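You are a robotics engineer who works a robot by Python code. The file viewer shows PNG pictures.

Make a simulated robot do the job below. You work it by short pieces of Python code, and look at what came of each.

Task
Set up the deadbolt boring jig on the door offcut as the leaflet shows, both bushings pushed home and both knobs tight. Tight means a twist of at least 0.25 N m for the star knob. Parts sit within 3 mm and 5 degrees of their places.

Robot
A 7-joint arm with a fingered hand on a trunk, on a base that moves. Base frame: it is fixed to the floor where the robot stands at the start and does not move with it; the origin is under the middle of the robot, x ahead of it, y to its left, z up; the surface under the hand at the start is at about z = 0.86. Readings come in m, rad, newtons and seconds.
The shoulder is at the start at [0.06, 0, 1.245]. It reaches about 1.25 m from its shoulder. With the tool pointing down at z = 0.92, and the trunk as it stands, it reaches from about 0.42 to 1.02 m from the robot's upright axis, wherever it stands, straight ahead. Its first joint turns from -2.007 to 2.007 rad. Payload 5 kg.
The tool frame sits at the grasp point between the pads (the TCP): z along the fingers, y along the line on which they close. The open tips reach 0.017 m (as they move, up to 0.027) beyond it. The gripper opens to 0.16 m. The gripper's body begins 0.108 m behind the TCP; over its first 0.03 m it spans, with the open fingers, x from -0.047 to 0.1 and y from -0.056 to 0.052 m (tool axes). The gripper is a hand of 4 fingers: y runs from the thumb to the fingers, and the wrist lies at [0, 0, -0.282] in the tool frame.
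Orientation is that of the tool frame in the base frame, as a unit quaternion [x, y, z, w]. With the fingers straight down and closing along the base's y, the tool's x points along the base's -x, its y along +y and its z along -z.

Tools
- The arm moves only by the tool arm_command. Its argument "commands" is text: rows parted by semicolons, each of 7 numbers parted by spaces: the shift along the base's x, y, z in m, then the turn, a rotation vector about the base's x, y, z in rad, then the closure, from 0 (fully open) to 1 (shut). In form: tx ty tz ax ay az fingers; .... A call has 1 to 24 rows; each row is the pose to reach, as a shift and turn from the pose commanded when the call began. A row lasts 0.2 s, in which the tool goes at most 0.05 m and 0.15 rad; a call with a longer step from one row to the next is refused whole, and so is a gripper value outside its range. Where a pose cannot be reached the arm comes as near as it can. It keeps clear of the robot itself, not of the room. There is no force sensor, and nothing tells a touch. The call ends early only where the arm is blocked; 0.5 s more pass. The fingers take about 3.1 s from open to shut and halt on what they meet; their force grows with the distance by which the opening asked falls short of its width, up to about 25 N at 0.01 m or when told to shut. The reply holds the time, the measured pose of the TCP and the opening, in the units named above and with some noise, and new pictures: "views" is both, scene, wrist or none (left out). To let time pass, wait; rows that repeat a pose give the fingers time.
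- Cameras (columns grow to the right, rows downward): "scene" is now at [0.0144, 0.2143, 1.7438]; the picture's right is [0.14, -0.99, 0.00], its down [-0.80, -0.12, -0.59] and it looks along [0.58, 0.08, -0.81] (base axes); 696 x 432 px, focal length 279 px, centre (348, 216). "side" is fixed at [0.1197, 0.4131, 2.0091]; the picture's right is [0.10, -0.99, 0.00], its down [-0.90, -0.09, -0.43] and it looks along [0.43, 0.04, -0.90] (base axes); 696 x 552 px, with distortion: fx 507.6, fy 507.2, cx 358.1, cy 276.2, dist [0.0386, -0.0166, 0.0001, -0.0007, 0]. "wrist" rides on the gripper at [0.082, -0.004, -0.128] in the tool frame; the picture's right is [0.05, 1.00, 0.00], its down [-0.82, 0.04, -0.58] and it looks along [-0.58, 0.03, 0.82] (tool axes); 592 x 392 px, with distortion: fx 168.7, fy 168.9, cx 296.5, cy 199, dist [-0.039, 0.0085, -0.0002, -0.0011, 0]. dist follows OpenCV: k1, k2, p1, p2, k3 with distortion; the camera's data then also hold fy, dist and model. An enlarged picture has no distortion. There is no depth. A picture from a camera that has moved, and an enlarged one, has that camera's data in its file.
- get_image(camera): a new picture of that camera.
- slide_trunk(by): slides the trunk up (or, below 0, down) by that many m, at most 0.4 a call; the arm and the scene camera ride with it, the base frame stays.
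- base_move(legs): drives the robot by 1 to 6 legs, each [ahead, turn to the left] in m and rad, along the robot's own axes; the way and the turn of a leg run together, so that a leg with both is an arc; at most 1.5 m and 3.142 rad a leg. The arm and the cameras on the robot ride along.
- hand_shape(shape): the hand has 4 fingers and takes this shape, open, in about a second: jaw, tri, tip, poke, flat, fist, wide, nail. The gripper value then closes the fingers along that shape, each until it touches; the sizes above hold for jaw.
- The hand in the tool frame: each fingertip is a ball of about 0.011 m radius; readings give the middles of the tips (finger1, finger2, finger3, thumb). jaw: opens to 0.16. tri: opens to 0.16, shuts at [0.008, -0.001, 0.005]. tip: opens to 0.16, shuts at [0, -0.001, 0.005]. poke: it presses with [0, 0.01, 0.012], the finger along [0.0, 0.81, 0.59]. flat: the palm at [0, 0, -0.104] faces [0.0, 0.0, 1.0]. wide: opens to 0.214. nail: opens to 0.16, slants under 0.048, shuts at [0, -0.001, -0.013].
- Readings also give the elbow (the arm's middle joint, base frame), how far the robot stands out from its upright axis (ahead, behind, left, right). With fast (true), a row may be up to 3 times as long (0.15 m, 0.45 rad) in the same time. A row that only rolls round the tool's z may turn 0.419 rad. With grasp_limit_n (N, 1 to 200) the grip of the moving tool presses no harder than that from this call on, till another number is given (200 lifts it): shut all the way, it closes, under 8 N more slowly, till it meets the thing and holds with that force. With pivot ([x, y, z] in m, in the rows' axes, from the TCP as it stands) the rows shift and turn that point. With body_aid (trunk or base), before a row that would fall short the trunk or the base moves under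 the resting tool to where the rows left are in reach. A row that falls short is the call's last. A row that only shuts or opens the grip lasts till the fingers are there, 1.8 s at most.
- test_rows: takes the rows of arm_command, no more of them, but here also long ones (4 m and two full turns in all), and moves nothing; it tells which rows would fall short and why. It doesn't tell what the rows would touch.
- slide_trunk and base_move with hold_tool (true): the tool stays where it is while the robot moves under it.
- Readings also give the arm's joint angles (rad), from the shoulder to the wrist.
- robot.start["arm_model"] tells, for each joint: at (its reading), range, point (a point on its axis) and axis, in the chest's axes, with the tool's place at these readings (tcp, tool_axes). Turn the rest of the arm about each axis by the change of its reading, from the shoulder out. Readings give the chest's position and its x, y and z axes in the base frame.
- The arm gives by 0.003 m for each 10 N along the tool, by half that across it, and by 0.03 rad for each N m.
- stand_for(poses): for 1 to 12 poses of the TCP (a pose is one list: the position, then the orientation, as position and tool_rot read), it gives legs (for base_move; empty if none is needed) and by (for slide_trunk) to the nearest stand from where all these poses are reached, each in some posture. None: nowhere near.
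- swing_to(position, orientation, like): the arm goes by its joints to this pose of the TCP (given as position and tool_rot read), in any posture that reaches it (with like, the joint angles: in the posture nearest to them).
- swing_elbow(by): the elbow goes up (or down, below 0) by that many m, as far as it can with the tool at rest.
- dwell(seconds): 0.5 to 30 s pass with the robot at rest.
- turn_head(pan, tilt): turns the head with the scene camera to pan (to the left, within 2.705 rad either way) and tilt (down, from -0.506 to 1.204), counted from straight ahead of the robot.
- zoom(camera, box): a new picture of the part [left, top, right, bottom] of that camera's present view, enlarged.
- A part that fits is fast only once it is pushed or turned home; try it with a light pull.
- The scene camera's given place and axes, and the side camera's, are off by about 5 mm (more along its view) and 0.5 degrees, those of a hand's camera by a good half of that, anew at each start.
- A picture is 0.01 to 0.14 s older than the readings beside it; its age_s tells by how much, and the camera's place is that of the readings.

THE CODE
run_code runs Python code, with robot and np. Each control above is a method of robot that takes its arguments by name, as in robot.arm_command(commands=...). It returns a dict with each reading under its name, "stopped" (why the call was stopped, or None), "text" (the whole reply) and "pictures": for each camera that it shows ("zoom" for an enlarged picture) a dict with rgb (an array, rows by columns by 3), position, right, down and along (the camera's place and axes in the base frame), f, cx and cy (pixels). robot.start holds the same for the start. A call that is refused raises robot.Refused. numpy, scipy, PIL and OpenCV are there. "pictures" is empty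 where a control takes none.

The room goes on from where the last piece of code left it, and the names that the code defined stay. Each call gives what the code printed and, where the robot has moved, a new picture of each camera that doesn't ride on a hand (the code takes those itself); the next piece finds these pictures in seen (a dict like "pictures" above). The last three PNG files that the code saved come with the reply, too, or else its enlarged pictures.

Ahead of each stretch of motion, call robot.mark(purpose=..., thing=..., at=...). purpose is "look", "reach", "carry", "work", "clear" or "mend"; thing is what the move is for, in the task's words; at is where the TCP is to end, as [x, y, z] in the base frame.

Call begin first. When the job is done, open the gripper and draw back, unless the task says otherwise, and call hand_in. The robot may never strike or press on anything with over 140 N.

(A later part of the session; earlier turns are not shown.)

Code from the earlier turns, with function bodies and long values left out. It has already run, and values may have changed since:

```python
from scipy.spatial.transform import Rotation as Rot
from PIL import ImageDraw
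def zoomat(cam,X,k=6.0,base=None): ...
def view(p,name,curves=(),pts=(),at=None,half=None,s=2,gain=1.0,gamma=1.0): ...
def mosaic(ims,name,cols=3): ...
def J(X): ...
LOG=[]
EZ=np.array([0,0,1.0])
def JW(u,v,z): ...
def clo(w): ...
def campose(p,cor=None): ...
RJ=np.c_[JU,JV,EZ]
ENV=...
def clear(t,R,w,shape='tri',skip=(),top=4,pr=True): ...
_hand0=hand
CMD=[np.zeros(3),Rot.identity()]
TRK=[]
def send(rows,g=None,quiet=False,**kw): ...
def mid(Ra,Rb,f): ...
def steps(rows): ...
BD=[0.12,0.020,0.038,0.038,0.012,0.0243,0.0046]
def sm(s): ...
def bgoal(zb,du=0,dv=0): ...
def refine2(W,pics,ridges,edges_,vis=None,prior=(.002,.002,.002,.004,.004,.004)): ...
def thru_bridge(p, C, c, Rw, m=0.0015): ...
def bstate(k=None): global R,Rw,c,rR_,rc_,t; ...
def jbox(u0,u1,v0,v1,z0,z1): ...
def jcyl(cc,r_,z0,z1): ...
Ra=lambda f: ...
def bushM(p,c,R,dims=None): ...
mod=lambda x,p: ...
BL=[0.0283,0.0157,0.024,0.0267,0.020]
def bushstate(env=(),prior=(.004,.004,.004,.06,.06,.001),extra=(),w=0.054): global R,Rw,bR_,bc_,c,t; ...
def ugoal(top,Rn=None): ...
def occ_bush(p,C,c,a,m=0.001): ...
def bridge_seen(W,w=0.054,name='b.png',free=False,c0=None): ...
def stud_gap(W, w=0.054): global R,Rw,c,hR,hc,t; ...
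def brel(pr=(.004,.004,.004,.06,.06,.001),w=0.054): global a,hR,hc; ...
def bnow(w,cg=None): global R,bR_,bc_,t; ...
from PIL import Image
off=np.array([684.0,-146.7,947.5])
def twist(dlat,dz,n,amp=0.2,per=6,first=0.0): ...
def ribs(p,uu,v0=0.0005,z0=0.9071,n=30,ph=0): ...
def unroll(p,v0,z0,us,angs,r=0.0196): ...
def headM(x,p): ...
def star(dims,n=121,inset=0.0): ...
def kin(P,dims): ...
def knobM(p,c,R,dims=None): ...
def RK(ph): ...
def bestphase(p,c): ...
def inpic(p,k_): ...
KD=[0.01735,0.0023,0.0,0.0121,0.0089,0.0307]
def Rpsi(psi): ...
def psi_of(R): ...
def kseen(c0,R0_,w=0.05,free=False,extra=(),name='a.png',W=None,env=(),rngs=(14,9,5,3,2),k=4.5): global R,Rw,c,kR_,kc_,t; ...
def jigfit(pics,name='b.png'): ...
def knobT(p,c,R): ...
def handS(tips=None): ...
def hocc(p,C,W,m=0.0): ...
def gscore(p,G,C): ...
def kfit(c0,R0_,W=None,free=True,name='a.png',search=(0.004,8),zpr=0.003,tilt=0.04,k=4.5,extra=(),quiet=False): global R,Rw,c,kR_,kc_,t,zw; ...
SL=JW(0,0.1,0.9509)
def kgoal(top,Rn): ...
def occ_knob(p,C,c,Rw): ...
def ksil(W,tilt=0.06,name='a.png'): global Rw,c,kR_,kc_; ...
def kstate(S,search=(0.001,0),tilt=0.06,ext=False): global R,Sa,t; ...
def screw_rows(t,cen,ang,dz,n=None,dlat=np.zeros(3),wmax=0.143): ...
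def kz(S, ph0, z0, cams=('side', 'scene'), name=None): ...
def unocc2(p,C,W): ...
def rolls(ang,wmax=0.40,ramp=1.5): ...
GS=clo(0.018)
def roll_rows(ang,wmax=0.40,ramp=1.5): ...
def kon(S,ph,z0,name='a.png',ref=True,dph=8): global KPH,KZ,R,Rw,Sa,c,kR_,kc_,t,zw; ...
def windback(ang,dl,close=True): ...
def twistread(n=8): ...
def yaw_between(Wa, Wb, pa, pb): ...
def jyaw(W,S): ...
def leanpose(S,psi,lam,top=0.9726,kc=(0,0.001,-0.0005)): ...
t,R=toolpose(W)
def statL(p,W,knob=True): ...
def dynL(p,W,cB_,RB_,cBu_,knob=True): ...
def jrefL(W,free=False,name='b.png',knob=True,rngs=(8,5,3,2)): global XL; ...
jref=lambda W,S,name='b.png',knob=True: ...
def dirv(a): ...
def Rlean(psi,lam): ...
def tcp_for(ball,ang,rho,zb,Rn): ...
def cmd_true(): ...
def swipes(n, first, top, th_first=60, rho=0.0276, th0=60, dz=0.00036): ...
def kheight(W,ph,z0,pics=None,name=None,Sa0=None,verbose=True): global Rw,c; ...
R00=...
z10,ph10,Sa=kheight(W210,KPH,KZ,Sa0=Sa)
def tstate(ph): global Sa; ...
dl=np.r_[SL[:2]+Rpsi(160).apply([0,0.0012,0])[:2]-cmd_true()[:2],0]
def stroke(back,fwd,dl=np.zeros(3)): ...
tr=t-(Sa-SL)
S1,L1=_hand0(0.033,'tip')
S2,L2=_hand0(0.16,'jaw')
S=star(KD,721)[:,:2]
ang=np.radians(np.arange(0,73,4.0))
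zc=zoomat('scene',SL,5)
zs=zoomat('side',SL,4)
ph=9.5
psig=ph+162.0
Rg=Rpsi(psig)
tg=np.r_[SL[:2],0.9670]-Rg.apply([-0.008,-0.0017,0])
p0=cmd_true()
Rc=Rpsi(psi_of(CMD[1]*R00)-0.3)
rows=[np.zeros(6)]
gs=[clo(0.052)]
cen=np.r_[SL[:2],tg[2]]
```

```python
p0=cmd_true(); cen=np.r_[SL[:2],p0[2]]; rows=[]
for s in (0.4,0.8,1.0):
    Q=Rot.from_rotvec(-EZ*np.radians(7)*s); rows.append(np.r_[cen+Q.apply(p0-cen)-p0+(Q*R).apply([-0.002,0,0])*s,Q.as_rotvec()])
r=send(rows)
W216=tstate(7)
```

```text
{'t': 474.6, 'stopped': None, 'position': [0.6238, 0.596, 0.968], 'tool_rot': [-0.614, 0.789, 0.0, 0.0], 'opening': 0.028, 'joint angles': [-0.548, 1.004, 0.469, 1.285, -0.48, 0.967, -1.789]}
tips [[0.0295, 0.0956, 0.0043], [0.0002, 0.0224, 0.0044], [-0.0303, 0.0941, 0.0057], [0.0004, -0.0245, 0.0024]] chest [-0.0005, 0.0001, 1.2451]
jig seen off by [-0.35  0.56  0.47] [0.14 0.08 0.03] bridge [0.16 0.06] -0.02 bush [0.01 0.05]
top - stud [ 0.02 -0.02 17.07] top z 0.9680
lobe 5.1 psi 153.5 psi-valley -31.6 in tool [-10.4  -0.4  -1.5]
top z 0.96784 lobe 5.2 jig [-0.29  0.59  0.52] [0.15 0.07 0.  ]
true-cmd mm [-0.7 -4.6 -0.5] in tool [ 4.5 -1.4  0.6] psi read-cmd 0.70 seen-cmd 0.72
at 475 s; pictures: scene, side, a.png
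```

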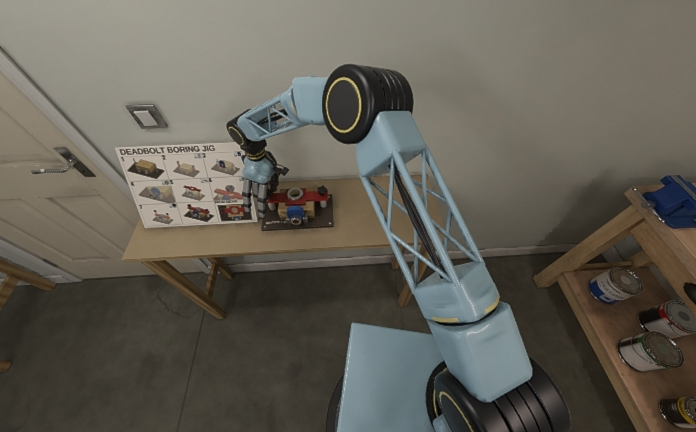

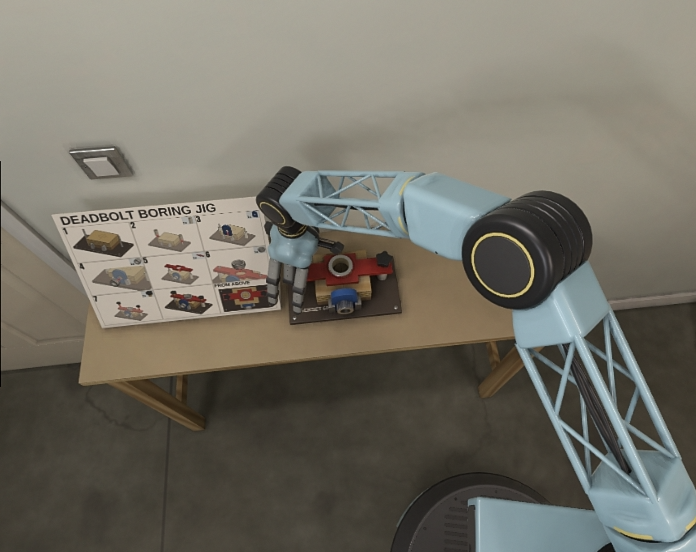

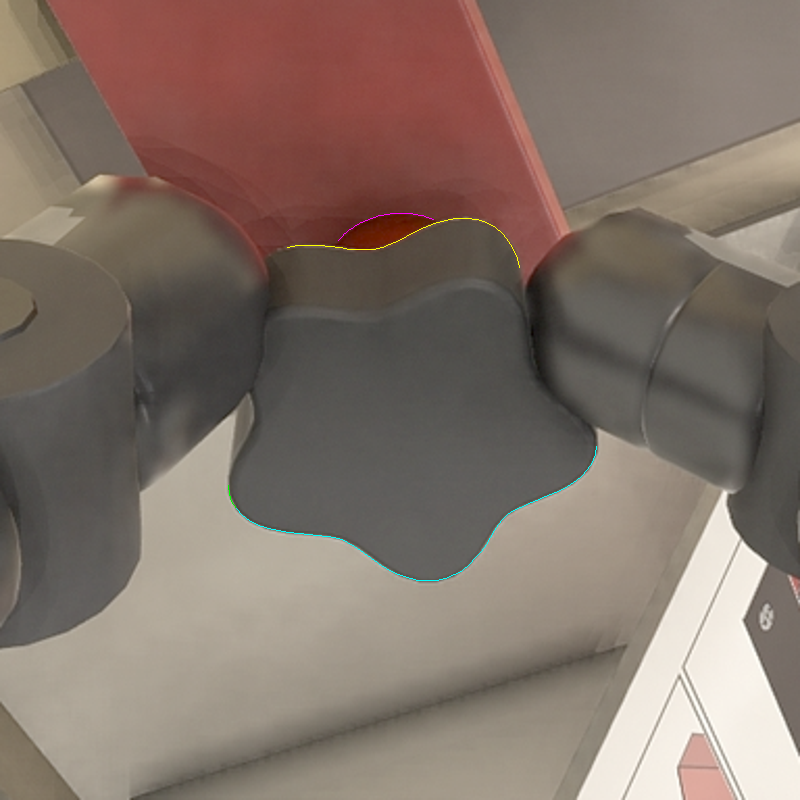

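```python
print('BD',BD,'BL',BL)
import types
for k,v in list(globals().items()):
    if k.startswith('_') or isinstance(v,(types.ModuleType,type)): continue
    if isinstance(v,types.FunctionType): continue
    if isinstance(v,(list,tuple,np.ndarray)) and 3<=len(v)<=9 and k.isupper():
        try: print(k,np.round(np.array(v,float),4).tolist() if np.array(v,float).size<12 else np.array(v).shape)
        except Exception: pass
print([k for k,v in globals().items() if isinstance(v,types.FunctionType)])
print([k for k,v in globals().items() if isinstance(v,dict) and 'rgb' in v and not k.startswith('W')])
print(len(LOG),len(TRK))
```

```text
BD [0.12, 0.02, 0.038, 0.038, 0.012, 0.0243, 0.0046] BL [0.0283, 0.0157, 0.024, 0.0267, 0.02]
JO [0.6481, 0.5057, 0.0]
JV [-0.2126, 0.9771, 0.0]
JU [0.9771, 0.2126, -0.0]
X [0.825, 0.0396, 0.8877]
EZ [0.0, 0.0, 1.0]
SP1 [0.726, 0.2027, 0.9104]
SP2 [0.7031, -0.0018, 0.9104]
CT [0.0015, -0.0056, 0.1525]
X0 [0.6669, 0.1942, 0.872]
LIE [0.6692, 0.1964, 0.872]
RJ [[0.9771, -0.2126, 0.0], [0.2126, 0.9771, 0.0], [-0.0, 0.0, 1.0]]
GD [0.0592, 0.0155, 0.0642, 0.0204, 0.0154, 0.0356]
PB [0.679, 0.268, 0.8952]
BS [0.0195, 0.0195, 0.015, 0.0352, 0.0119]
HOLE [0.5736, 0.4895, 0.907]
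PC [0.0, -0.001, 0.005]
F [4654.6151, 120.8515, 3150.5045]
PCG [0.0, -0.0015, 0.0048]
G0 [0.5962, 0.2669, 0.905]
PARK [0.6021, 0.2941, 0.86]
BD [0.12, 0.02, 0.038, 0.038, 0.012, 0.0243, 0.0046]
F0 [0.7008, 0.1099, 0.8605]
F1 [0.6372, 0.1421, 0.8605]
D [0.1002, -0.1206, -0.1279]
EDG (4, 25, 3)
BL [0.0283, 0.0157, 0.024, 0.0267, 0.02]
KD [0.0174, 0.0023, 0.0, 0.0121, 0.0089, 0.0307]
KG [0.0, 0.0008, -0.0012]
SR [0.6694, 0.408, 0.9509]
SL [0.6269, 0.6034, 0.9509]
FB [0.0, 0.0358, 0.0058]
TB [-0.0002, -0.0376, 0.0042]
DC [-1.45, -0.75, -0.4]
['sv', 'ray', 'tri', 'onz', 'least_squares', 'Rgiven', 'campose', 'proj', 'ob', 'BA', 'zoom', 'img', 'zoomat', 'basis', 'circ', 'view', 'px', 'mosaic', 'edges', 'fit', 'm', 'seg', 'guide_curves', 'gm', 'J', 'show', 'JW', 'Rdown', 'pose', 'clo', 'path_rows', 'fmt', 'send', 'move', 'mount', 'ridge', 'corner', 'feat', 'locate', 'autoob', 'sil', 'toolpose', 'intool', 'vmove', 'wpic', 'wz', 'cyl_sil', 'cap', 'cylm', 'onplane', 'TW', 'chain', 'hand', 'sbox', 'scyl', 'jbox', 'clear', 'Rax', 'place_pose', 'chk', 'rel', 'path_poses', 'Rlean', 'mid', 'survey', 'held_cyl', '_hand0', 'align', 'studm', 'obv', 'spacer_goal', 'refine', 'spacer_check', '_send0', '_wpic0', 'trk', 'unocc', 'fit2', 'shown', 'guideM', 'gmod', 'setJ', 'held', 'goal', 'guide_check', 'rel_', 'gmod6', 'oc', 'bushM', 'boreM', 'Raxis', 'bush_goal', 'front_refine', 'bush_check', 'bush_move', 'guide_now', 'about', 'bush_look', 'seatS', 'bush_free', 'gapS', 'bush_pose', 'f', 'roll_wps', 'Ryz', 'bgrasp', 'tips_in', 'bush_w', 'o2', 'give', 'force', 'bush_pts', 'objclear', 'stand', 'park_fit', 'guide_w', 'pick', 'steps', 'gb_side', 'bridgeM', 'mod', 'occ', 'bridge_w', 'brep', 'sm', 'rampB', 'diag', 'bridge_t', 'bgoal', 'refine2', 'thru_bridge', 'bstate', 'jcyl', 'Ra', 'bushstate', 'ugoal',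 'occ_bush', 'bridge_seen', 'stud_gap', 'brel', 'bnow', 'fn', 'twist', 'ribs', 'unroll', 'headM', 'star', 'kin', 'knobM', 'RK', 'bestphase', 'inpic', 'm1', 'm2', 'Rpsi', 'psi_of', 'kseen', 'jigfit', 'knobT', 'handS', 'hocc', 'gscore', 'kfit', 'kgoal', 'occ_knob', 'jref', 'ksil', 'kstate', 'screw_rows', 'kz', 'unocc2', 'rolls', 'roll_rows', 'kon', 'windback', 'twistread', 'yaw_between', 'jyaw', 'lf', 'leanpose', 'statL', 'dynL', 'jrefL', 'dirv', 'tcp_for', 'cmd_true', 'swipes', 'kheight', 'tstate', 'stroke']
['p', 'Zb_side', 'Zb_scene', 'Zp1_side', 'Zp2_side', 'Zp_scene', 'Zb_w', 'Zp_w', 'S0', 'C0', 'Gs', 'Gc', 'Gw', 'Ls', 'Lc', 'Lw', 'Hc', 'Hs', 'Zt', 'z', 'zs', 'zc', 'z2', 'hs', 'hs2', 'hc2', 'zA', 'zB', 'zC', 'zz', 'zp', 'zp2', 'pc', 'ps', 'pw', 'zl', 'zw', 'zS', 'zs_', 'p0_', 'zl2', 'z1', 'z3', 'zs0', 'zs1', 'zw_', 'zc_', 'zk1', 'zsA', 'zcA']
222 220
at 475 s; pictures: none, as the robot has not moved
```

```python
byp={tuple(np.round(e[3],4)):e for e in TRK}
nm={id(v):k for k,v in globals().items() if isinstance(v,dict) and 'rgb' in v and k.startswith('W') and len(k)>1}
for r_ in LOG:
    if not 60<r_['t']<325: continue
    P_=np.array(r_['position']); Rr=Rot.from_quat(r_['tool_rot']); e=byp.get(tuple(np.round(P_,4)))
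    z_=Rr.apply(EZ)@RJ
    print(r_['t'],r_['shape'][:3],np.round(J(P_)*1000,1),'z',np.round(z_,1),'psi',round(psi_of(Rr)),'w',round(r_['opening']*1000),('' if e is None else str(np.round(J(e[1])*1000+off-J(P_)*1000,1))+' '+nm.get(id(e[0]),'')))
```

```text
-99.9  -1.2 909.2] z [ 0.7  0.5 -0.5] psi 88 w 34 [-0.9  0.5 -0.5] W73
140.3 tip [-102.8   -1.3  907.8] z [ 0.7  0.5 -0.5] psi 88 w 34 [-1.4  0.5  0.9] W74
144.6 tip [ -94.7 -196.   907.7] z [ 0.   0.7 -0.7] psi 0 w 33 [-0.5 -1.3  1.5] W75
146.9 tip [ -95.6 -198.   897.8] z [ 0.   0.7 -0.7] psi 0 w 53 [ 0.3  0.8 -0.4] W76
150.0 tip [-67.3   1.9 949.9] z [-0.  0. -1.] psi 0 w 34 [ 1.   0.2 -0.8] W77
152.6 tip [-67.8   4.3 949.6] z [-0.  0. -1.] psi 0 w 12 [ 0.5 -1.7 -0.5] W78
156.8 tip [-76.3   4.3 989.5] z [-0.  0. -1.] psi -180 w 12 [-0.9 -1.6 -0.7] W79
157.7 tip [-71.1  -0.6 987.1] z [-0.  0. -1.] psi -180 w 12 [ 1.2 -0.4 -1.3] W80
158.9 tip [-66.5  -1.6 980. ] z [-0.  0. -1.] psi -180 w 12 [-0.8  0.8 -2.2] W81
160.1 tip [-68.9  -1.4 949.3] z [-0.  0. -1.] psi -180 w 12 [ 0.5  0.8 -4. ] W82
162.4 tip [-68.1  -1.2 945.4] z [-0.  0. -1.] psi -180 w 35 [-0.3  0.6  0.9] W83
167.6 tip [ -88.4 -197.8  923.4] z [-0.1  0.6 -0.8] psi 11 w 53 [-1.1  1.3 -0.1] W84
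168.9 tip [ -93.  -196.3  895.7] z [-0.1  0.6 -0.8] psi 11 w 50 [ 0.1  0.1 -0.9] W85
170.8 tip [ -93.2 -197.9  914.9] z [-0.1  0.6 -0.8] psi 11 w 35 [ 0.4  1.7 -0.9] W86
174.7 tip [-118.5    2.2  908.8] z [ 0.8  0.4 -0.5] psi 91 w 34 [1.2 0.3 0.2] W87
175.7 tip [-114.5    0.   905.6] z [ 0.8  0.4 -0.5] psi 90 w 34 [ 0.1 -0.   1.3] W88
177.0 tip [-105.4    0.3  907.8] z [ 0.8  0.4 -0.5] psi 90 w 35 [-0.1 -0.2  0.5] W89
177.9 tip [-100.1    0.7  908. ] z [ 0.8  0.4 -0.5] psi 90 w 34 [ 3.4 -0.4  0.1] W90
178.9 tip [-98.1   1.8 908.1] z [ 0.8  0.4 -0.5] psi 89 w 35 [ 8.8 -0.5 -1.1] W91
181.0 tip [-99.5   4.5 910.1] z [ 0.8  0.4 -0.5] psi 90 w 48 [ 2.7 -3.  -1.7] W92
183.4 tip [-118.7   -0.8  908.8] z [ 0.8  0.4 -0.5] psi 90 w 23 [ 0.8  0.9 -0.4] W93
184.9 tip [-105.9    3.1  906.9] z [ 0.8  0.4 -0.5] psi 90 w 28 [2.6 1.1 0.4] W94
186.1 tip [-107.6    7.6  908. ] z [ 0.8  0.4 -0.5] psi 90 w 23 [10.2 -3.1 -0.7] W95
187.9 tip [-119.6    7.1  909.5] z [ 0.8  0.4 -0.5] psi 90 w 21 [-1.2  1.5 -1.9] W96
192.1 jaw [  20.4 -382.6  953.8] z [ 0. -0. -1.] psi 90 w 159 [-1.4  0.6  0.5] W97
194.5 jaw [  20.8 -382.3  891.4] z [ 0.  0. -1.] psi 90 w 71 [-0.2 -0.2  1.3] W98
195.6 jaw [  21.1 -383.7  879.1] z [ 0.  0. -1.] psi 90 w 65 [-0.3  1.2 -1.1] W99
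196.8 jaw [  21.5 -383.9  879.2] z [ 0.  0. -1.] psi 90 w 44 [-0.7  1.3 -1.2] W100
197.5 jaw [  22.8 -385.1  878.9] z [ 0.  0. -1.] psi 90 w 42 [-2.   2.6 -0.9] W101
198.8 jaw [  21.1 -381.8  890.6] z [-0.  0. -1.] psi 90 w 18 [-0.3 -0.7  1.4] W102
201.8 jaw [ -86.2 -379.6  890.4] z [-0.  0. -1.] psi 91 w 69 [-0.4  1.1  1.2] W103
203.7 jaw [ -87.5 -378.8  879.2] z [-0.  0. -1.] psi 91 w 43 [ 0.8 -0.3  0.6] W104
205.7 jaw [-224.5 -382.1  881.2] z [ 0.  0. -1.] psi 91 w 40 [ 0.9  3.1 -1.4] W105
207.5 jaw [-224.3 -381.2  881.9] z [-0.  0. -1.] psi 91 w 72 [ 0.7  2.1 -2.1] W106
208.8 jaw [-244.2 -385.5  872.7] z [ 0.  0. -1.] psi 87 w 60 [ 0.9  1.2 -1. ] W107
210.8 jaw [-244.  -385.2  872.6] z [ 0.  0. -1.] psi 87 w 36 [ 0.7 -0.1 -1.9] W108
212.1 jaw [-233.  -386.3  897.4] z [-0.  0. -1.] psi 87 w 36 [-2.3  0.6 -1.7] W109
215.5 jaw [ -90.6 -151.8  900.2] z [ 0.  0. -1.] psi 0 w 36 [ 0.5 -0.6 -1.5] W110
216.6 jaw [ -87.2 -151.1  887.3] z [ 0.   0.1 -1. ] psi 0 w 36 [-0.1  0.9 -2.9] W111
220.9 jaw [ -89.1 -231.8  905. ] z [-0.1 -0.  -1. ] psi -58 w 110 
223.5 tip [ -88.  -230.7  881.4] z [-0.1 -0.  -1. ] psi -58 w 107 [ 0.3  0.  -1.6] W113
224.8 tip [ -88.1 -231.1  880.5] z [-0.1 -0.  -1. ] psi -58 w 86 [ 0.4  0.4 -0.7] W114
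226.4 tip [ -87.4 -229.7  895.6] z [-0.1 -0.  -1. ] psi -58 w 97 [-0.3 -1.   0.2] W115
229.7 tip [  3.2  -1.3 972. ] z [-0.1 -0.1 -1. ] psi -58 w 97 [-1.   0.1  0.9] W116
231.1 tip [  2.4   0.6 959.8] z [-0.1 -0.1 -1. ] psi -58 w 97 [-0.1 -0.4  0. ] W117
232.0 tip [  3.2  -0.3 946.6] z [-0.1 -0.1 -1. ] psi -58 w 97 [ 0.  -0.  -2.6] W118
233.0 tip [  3.5   0.  946.3] z [-0.1 -0.1 -1. ] psi -58 w 105 [-0.3 -0.4 -1.3] W119
238.0 tip [  72.9 -487.6  891.1] z [ 0.1  0.  -1. ] psi 90 w 85 [ 1.  -2.  -1.9] W120
240.2 tip [  74.2 -491.8  885. ] z [ 0.1  0.  -1. ] psi 90 w 50 [-0.1 -1.  -0.4] W121
244.2 tip [  2.8   3.  971. ] z [ 0.1  0.  -1. ] psi 90 w 48 [-2.1 -1.4 -2.5] W122
245.6 tip [  0.6   2.6 957.8] z [ 0.1  0.  -1. ] psi 90 w 49 [-1.7 -0.6 -3.8] W123
246.5 tip [ -3.2   2.  957.8] z [ 0.2  0.  -1. ] psi 90 w 49 [ 0.2 -0.  -1.8] W124
248.5 tip [ -1.3   2.7 957.5] z [ 0.1  0.  -1. ] psi 90 w 67 [-0.5 -0.7 -1.4] W125
250.9 tip [ -2.3   2.9 974.8] z [ 0.1  0.  -1. ] psi 90 w 27 [ 0.1 -0.6 -0.4] W126
252.4 tip [ -1.    4.4 969.6] z [ 0.1  0.  -1. ] psi 90 w 31 [ -1.3  -0.9 -11.7] W127
255.0 tip [ -1.1   3.9 957.5] z [ 0.1  0.  -1. ] psi 90 w 65 [-0.3 -1.  -2. ] W128
256.1 tip [ -2.    2.9 954.8] z [ 0.1 -0.  -1. ] psi 90 w 51 [ 0.5  0.1 -1.1] W129
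257.1 tip [ -2.1   3.8 957.1] z [ 0.1 -0.  -1. ] psi 90 w 51 [ 0.6 -0.9  1.1] W130
258.0 tip [ -0.6   2.  963.8] z [ 0.1 -0.  -1. ] psi 90 w 51 [-0.9  0.3  0.9] W131
259.8 tip [ -1.1   3.1 970.2] z [ 0.1  0.  -1. ] psi 90 w 51 [-0.4 -0.8 -1.5] W132
261.1 tip [ -1.7   2.2 963.5] z [ 0.1  0.  -1. ] psi 90 w 51 [ 0.2 -0.6 -1.3] W133
262.5 tip [ -1.7   2.8 955.4] z [ 0.1 -0.  -1. ] psi 90 w 51 [ 0.2 -1.  -5.7] W134
263.6 tip [ -0.6   2.4 957.2] z [ 0.1  0.  -1. ] psi 90 w 51 [-1.3 -0.   2. ] W135
266.2 tip [ -3.    4.3 969.5] z [ 0.1  0.  -1. ] psi 90 w 51 [ 1.  -2.  -0.8] W136
267.9 tip [ -0.6   2.4 957.3] z [ 0.1  0.  -1. ] psi 90 w 51 [-1.  -0.5 -0.6] W137
268.6 tip [ -2.9   2.  955.9] z [ 0.1  0.  -1. ] psi 90 w 51 [0.4 0.6 0.5] W138
269.9 tip [ -2.5   2.9 955.2] z [ 0.1 -0.  -1. ] psi 90 w 51 [ 0.  -0.2 -8.3] W139
271.0 tip [ -2.2   2.9 956.7] z [ 0.1  0.  -1. ] psi 90 w 50 [-0.3  0.1  0.4] W140
273.4 tip [ -1.7   3.1 956.1] z [ 0.1  0.  -1. ] psi 90 w 50 [-0.6 -0.4 -1. ] W141
275.3 tip [ -1.4   2.8 954.7] z [ 0.1 -0.  -1. ] psi 90 w 64 [-1.2  0.1 -1.4] W142
276.2 tip [ -2.3   0.9 955.7] z [ 0.1  0.  -1. ] psi 90 w 60 [-0.3 -0.1 -2.4] W143
276.8 tip [ -3.3   0.3 955. ] z [ 0.1  0.  -1. ] psi 90 w 60 [ 0.8 -0.7 -1.7] W144
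277.7 tip [ -2.   -2.1 953.8] z [ 0.1  0.  -1. ] psi 90 w 63 [-0.5 -0.2 -0.5] W145
279.9 tip [ -1.6   3.  975.3] z [ 0.1  0.  -1. ] psi 90 w 28 [ 0.1 -1.7 -1.4] W146
281.1 tip [ -1.2   3.  970.4] z [ 0.1  0.  -1. ] psi 90 w 27 [-0.4 -0.5 -4. ] W147
282.6 tip [  0.2  -3.3 964.5] z [ 0.1 -0.  -1. ] psi 90 w 23 [ -0.7   5.8 -14.1] W148
285.2 tip [ -0.4  -0.3 957.1] z [ 0.1  0.  -1. ] psi 90 w 67 [-0.4  0.4 -2.3] W149
286.2 tip [ -2.   -4.4 956.4] z [ 0.1  0.  -1. ] psi 90 w 70 [ 1.3 -2.1 -1.6] W150
287.2 tip [ -1.8  -7.5 955.5] z [ 0.1  0.  -1. ] psi 90 w 68 [ 1.  -2.  -0.7] W151
289.5 tip [  0.2  -0.7 976. ] z [ 0.  0. -1.] psi 90 w 24 [-0.5 -0.2 -1. ] W153
291.9 tip [  0.5   0.7 955.3] z [ 0. -0. -1.] psi 90 w 67 [-1.4  0.3 -0.5] W154
293.4 tip [  0.2  -1.2 954.9] z [-0. -0. -1.] psi 90 w 51 [-1.1  2.1 -1. ] W155
294.7 tip [  0.    0.3 979. ] z [ 0. -0. -1.] psi 90 w 51 [-0.9  0.7 -1.1] W156
296.3 tip [  -0.2    1.6 1078.5] z [-0. -0. -1.] psi 64 w 51 [-0.7 -0.6 -0.6] W157
298.4 tip [ -1.1   1.  971.6] z [ 0. -0. -1.] psi 38 w 51 [-0.5  0.  -1.5] W158
301.2 tip [ -0.2   2.4 960.4] z [ 0. -0. -1.] psi 38 w 51 [-1.9 -0.3  1.2] W159
304.1 tip [ -1.6   1.4 957.7] z [ 0. -0. -1.] psi 38 w 51 [-0.6  0.6 -1.1] W160
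304.8 tip [ -2.7   1.8 955.3] z [ 0. -0. -1.] psi 38 w 51 [ 0.5  0.3 -1.7] W161
305.9 tip [ -2.6   1.7 954.8] z [ 0. -0. -1.] psi 38 w 51 [ 0.5  0.4 -8.2] W162
307.4 tip [ -1.2   0.8 959.3] z [ 0. -0. -1.] psi 38 w 51 [-1.   1.2 -0.2] W163
309.5 tip [  0.1   1.2 960.1] z [ 0. -0. -1.] psi 38 w 51 [-2.5  1.2 -2.5] W164
310.4 tip [ -1.9   1.2 969.8] z [ 0. -0. -1.] psi 38 w 51 [-0.5  1.1 -1.2] W165
311.4 tip [ -0.7   4.  966.7] z [ 0. -0. -1.] psi 38 w 51 [-1.5 -0.3 -0.7] W166
312.7 tip [ -1.5   1.6 962. ] z [ 0. -0. -1.] psi 38 w 51 [-0.2  0.9 -1. ] W167
314.5 tip [ -1.4   2.8 953.5] z [ 0. -0. -1.] psi 38 w 51 [-0.6  0.  -7.7] W168
317.4 tip [  -2.1    1.9 1001. ] z [ 0. -0. -1.] psi 38 w 69 [ 0.2  1.  -0.2] W169
322.8 jaw [-123.5 -493.6  922.6] z [-0.  0. -1.] psi 150 w 52 [0.5 2.3 0.7] W170
at 475 s; pictures: none, as the robot has not moved
```

```python
for r_ in LOG:
    if not 50<r_['t']<141: continue
    P_=np.array(r_['position']); Rr=Rot.from_quat(r_['tool_rot']); e=byp.get(tuple(np.round(P_,4)))
    z_=Rr.apply(EZ)@RJ
    print(r_['t'],r_['shape'][:3],np.round(J(P_)*1000,1),'z',np.round(z_,1),'psi',round(psi_of(Rr)),'w',round(r_['opening']*1000),('' if e is None else str(np.round(J(e[1])*1000+off-J(P_)*1000,1))+' '+nm.get(id(e[0]),'')))
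sp=robot.start['pictures']; print(sp.keys())
ims=[Image.fromarray(sp['side']['rgb']).crop((40,180,620,400)).resize((1740,660),Image.LANCZOS)]; ims[0].save('a.png')
mosaic([Image.fromarray(globals()[k]['rgb']) for k in ('Zp1_side','Zp2_side','Gs','Gc')],'b.png',2)
```

```text
52.0 tip [-104.8 -220.6  971.4] z [ 0.  0. -1.] psi 54 w 39 [-0.2 -1.5  1.3] W21
53.4 tip [-104.  -222.3  940.7] z [ 0.  0. -1.] psi 54 w 33 [-0.2 -0.1 -1.6] W22
55.3 tip [-104.5 -220.7  938.2] z [ 0.  0. -1.] psi 54 w 12 [ 0.3 -1.6 -1.1] W23
59.5 tip [-76.   -0.7 990. ] z [ 0.  0. -1.] psi 0 w 12 [ 0.7 -0.5  0.7] W24
60.6 tip [-67.4   1.4 986.5] z [ 0. -0. -1.] psi 0 w 12 [-0.4  0.8  0.3] W25
61.9 tip [-69.    2.8 971.3] z [ 0. -0. -1.] psi 0 w 11 [ 1.3 -0.1  0.5] W26
63.0 tip [-67.4   2.5 950. ] z [ 0. -0. -1.] psi 0 w 11 [-0.3  0.2 -0.7] W27
64.8 tip [-67.3   2.5 949.8] z [ 0. -0. -1.] psi 0 w 36 
69.0 tip [ -22.5 -239.7  926.1] z [ 0.3  0.5 -0.8] psi -35 w 61 [ 0.1 -0.3 -0. ] W28
70.4 tip [ -21.6 -240.4  893. ] z [ 0.3  0.5 -0.8] psi -35 w 54 [-0.6  0.4  0.1] Wk
72.0 tip [ -21.5 -240.3  892.6] z [ 0.3  0.5 -0.8] psi -35 w 34 
73.0 tip [ -23.6 -241.   927.9] z [ 0.3  0.5 -0.8] psi -35 w 34 [1.4 1.  0.2] W30
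78.2 tip [-117.4    2.7  912.3] z [ 0.8  0.  -0.6] psi 91 w 34 [-3.5  1.2 -0.4] W31
79.1 tip [-113.2    1.7  909.8] z [ 0.8  0.  -0.6] psi 91 w 34 [-0.9  1.   0.1] W32
80.3 tip [-102.5    3.3  908.4] z [ 0.8  0.  -0.6] psi 91 w 34 [ 0.3 -0.6  1. ] W33
81.1 tip [-102.2    3.3  910.1] z [ 0.8  0.  -0.6] psi 90 w 34 [ 5.  -0.9 -0.4] W34
81.8 tip [-101.8    3.1  910.1] z [ 0.8  0.  -0.6] psi 90 w 34 [ 8.6 -0.7 -0.4] W35
83.3 tip [-102.6    3.8  920.9] z [ 0.8  0.  -0.6] psi 91 w 34 [ 1.4 -1.4  0.8] W36
84.4 tip [-100.3    4.5  922.4] z [ 0.9  0.  -0.4] psi 91 w 34 [-1.3 -1.8 -0.1] W37
85.8 tip [-94.    2.7 919.7] z [ 0.9  0.  -0.4] psi 91 w 34 [-1.7 -0.8  1.3] W38
87.9 tip [-96.7   1.8 918.9] z [ 0.9  0.  -0.4] psi 91 w 54 
89.3 tip [-124.2    3.2  911.8] z [ 0.9  0.  -0.4] psi 91 w 52 [ 1.5 -1.3  0.2] W39
91.5 tip [-111.1    1.7  909.5] z [ 0.9  0.  -0.4] psi 90 w 7 [3.4 0.2 0.5] W40
92.7 tip [-111.2    1.4  909.6] z [ 0.9  0.  -0.4] psi 90 w 7 [9.5 0.5 0.4] W41
94.8 tip [-95.5   2.8 921. ] z [ 0.9  0.  -0.4] psi 91 w 48 [-0.6 -0.9  0. ] W42
96.6 tip [-99.4   2.5 918.3] z [ 0.9  0.  -0.4] psi 91 w 28 [-0.5 -0.8 -0.1] W43
98.5 tip [-102.9    1.   923.3] z [ 0.8  0.  -0.6] psi 91 w 24 [ 0.3  1.1 -0.6] W44
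100.9 tip [-102.3    2.1  906.9] z [ 0.8  0.  -0.6] psi 91 w 48 [-0.3  0.   0.6] W45
102.5 tip [-101.9    2.8  907.8] z [ 0.8  0.  -0.6] psi 91 w 37 [-0.7 -1.3 -0.3] W46
104.3 tip [-115.9    5.2  908.5] z [ 0.8 -0.1 -0.6] psi 85 w 36 [-0.3 -1.8 -0.3] W47
105.7 tip [-104.1    4.   910.4] z [ 0.8 -0.1 -0.6] psi 85 w 36 [ 0.1 -0.6 -0.3] W49
107.8 tip [-104.1    0.9  912.2] z [ 0.8  0.2 -0.6] psi 85 w 36 [ 0.1  0.7 -0.7] W50
108.6 tip [-98.9   1.7 910.9] z [ 0.8  0.2 -0.6] psi 85 w 36 [2.1 0.3 0.4] W51
109.5 tip [-96.8   3.9 913.7] z [ 0.8  0.2 -0.6] psi 80 w 36 [ 2.1 -0.2 -1.1] W52
111.3 tip [-97.8   2.2 912.8] z [ 0.8  0.2 -0.6] psi 81 w 50 [ 3.   1.6 -0.2] W53
114.7 tip [-116.2    2.1  909.4] z [ 0.8  0.3 -0.5] psi 91 w 8 [-2.  -0.3  0.8] W54
115.8 tip [-112.1    1.1  911.4] z [ 0.8  0.3 -0.6] psi 91 w 8 [ 2.9 -0.6 -0.4] W55
117.0 tip [-111.     1.4  910.7] z [ 0.8  0.3 -0.6] psi 91 w 10 [ 9.7 -0.  -1.9] W56
118.3 tip [-122.3    2.9  911.6] z [ 0.8  0.3 -0.5] psi 91 w 9 [-0.9 -1.2 -1.4] W57
120.0 tip [-128.7    7.2  916.9] z [ 0.8 -0.1 -0.6] psi 85 w 51 [ 0.2 -0.9 -0.5] W58
121.2 tip [-101.     6.5  917.3] z [ 0.8 -0.1 -0.6] psi 85 w 47 [-0.4 -1.4  0.9] W59
122.7 tip [-101.2    5.6  918.8] z [ 0.8 -0.1 -0.6] psi 84 w 29 [-1.4 -0.4  0.2] W60
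124.7 tip [-137.4    2.8  921.7] z [ 0.7 -0.  -0.7] psi 89 w 17 [ 1.  -0.5  1.1] W61
126.8 tip [-106.9   -0.4  906.4] z [ 0.8  0.2 -0.6] psi 92 w 50 [ 0.2 -1.3  0.8] W62
127.7 tip [-103.5    0.6  906.2] z [ 0.8  0.2 -0.6] psi 92 w 45 [ 0.5 -1.3 -0.3] W63
129.3 tip [-101.7    1.   904.7] z [ 0.8  0.2 -0.6] psi 91 w 36 [ 0.3 -1.5  0.9] W64
130.6 tip [-101.9   -0.4  909.9] z [ 0.6  0.3 -0.7] psi 88 w 35 [ 0.2 -0.3  1.5] W65
132.0 tip [-133.6    0.2  910.9] z [ 0.6  0.3 -0.7] psi 88 w 33 [-0.1 -0.9 -0. ] W66
133.8 tip [-116.3   -1.7  908.1] z [ 0.7  0.5 -0.5] psi 88 w 33 [ 0.6 -0.5  1.2] W67
134.3 tip [-115.1   -0.6  908.2] z [ 0.7  0.5 -0.5] psi 88 w 33 [ 2.2 -0.9  2.3] W68
135.2 tip [-101.1   -1.4  911.3] z [ 0.7  0.5 -0.5] psi 88 w 33 [-0.8 -0.1 -0.8] W69
136.1 tip [-97.2  -1.1 909.2] z [ 0.7  0.5 -0.5] psi 88 w 33 [ 0.5 -0.  -0.1] W70
136.8 tip [-96.3  -0.2 908.6] z [ 0.7  0.5 -0.5] psi 88 w 33 [ 5.6  0.5 -1. ] W71
137.5 tip [-96.   -0.2 908.5] z [ 0.7  0.5 -0.5] psi 88 w 33 [ 9.2  1.5 -1.9] W72
138.3 tip [-95.8  -0.9 908.6] z [ 0.7  0.5 -0.5] psi 88 w 33 
139.6 tip [-99.9  -1.2 909.2] z [ 0.7  0.5 -0.5] psi 88 w 34 [-0.9  0.5 -0.5] W73
140.3 tip [-102.8   -1.3  907.8] z [ 0.7  0.5 -0.5] psi 88 w 34 [-1.4  0.5  0.9] W74
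dict_keys(['scene', 'wrist', 'side'])
at 475 s; pictures: a.png, b.png
```

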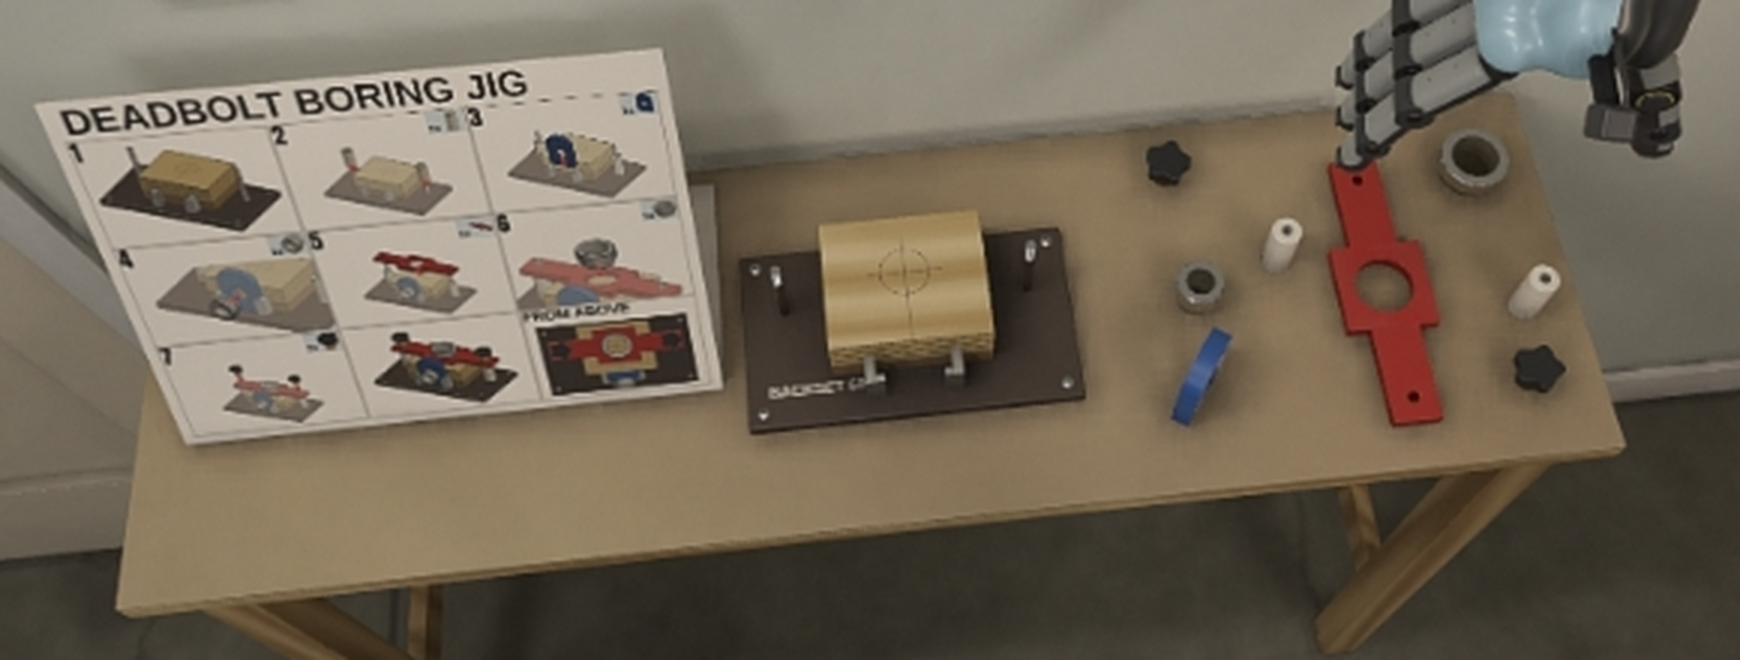

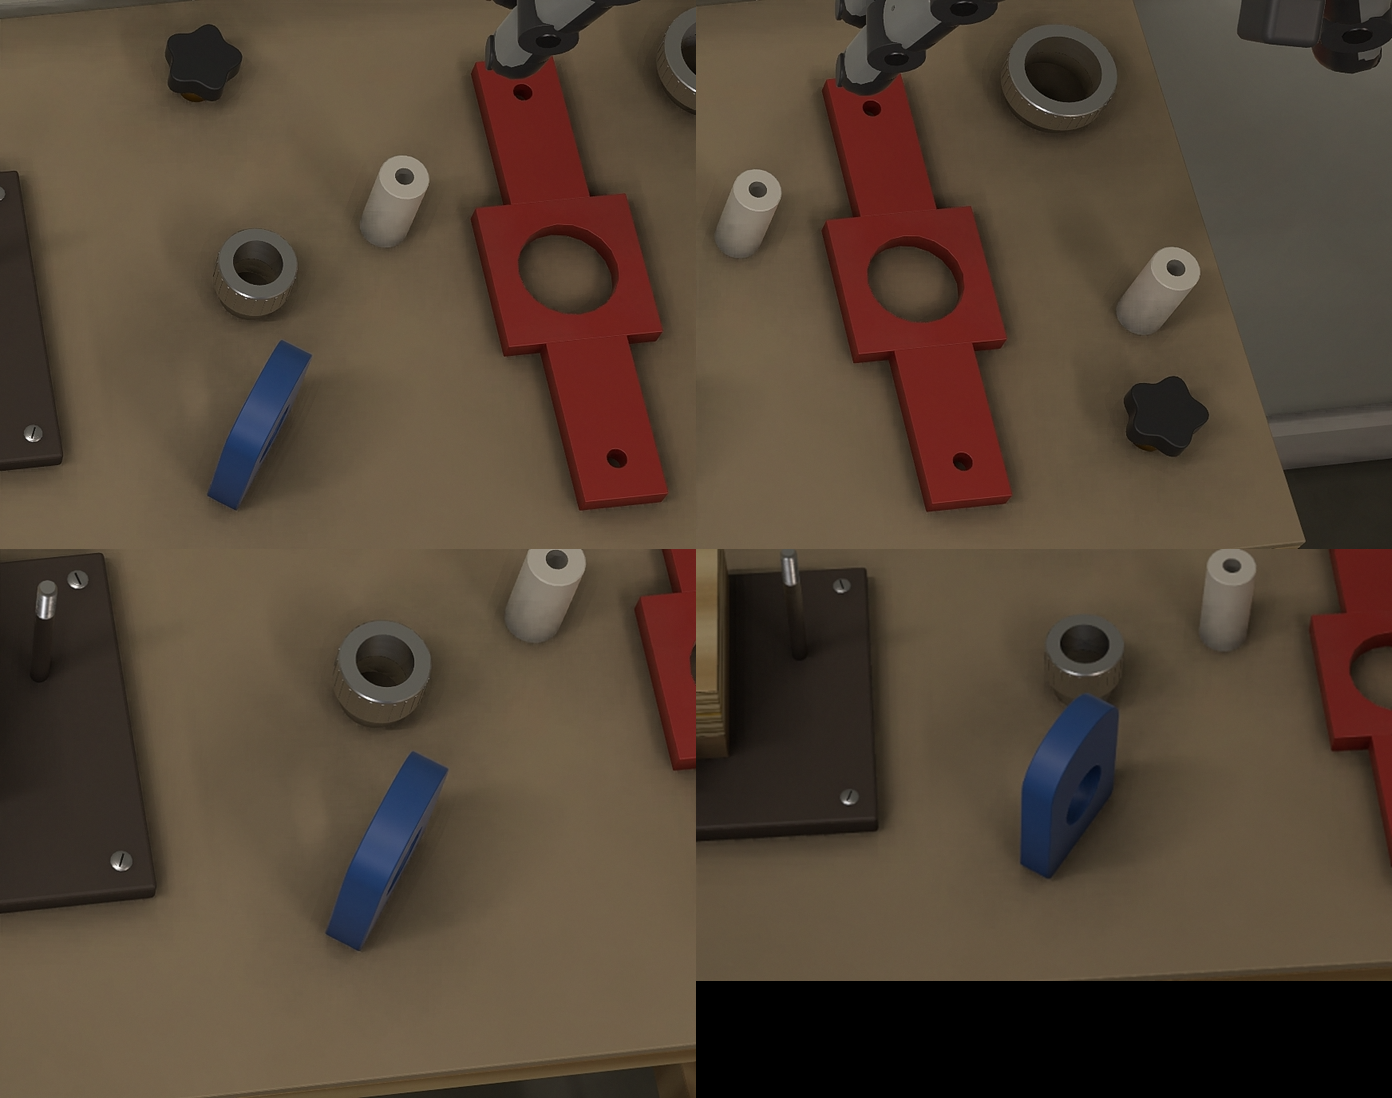

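```python
ks=['Gw','Hc','Hs','Zt','hs','hs2','hc2','zA','zB','zC','zz','zp','zp2','zl','zS','zl2','z3','zs0','zs1','zw_','zk1','zsA','zcA','Zp_w']
ims=[]
for k in ks:
    im=Image.fromarray(globals()[k]['rgb']).resize((460,340),Image.LANCZOS); ImageDraw.Draw(im).text((5,5),k,fill=(255,255,0)); ims.append(im)
mosaic(ims[:12],'a.png',4); mosaic(ims[12:],'b.png',4)
ims=[]
for k in ('W31','W67','W75','W76','W84','W85','W86','W87','W119','W122','W157','W158'):
    p=globals()[k]; X=JW(-0.0765,0,0.907) if int(k[1:])<100 else JW(0,0,0.937)
    try:
        d=np.linalg.norm(campose(p)[0]-X); h=max(20,0.045*169/d); im=view(p,None,at=X,half=h,s=220/h,gamma=0.7); ImageDraw.Draw(im).text((5,5),k,fill=(255,255,0)); ims.append(im)
    except Exception as e: print(k,e)
mosaic(ims,'c.png',4)
```

```text
at 475 s; pictures: a.png, b.png, c.png
```

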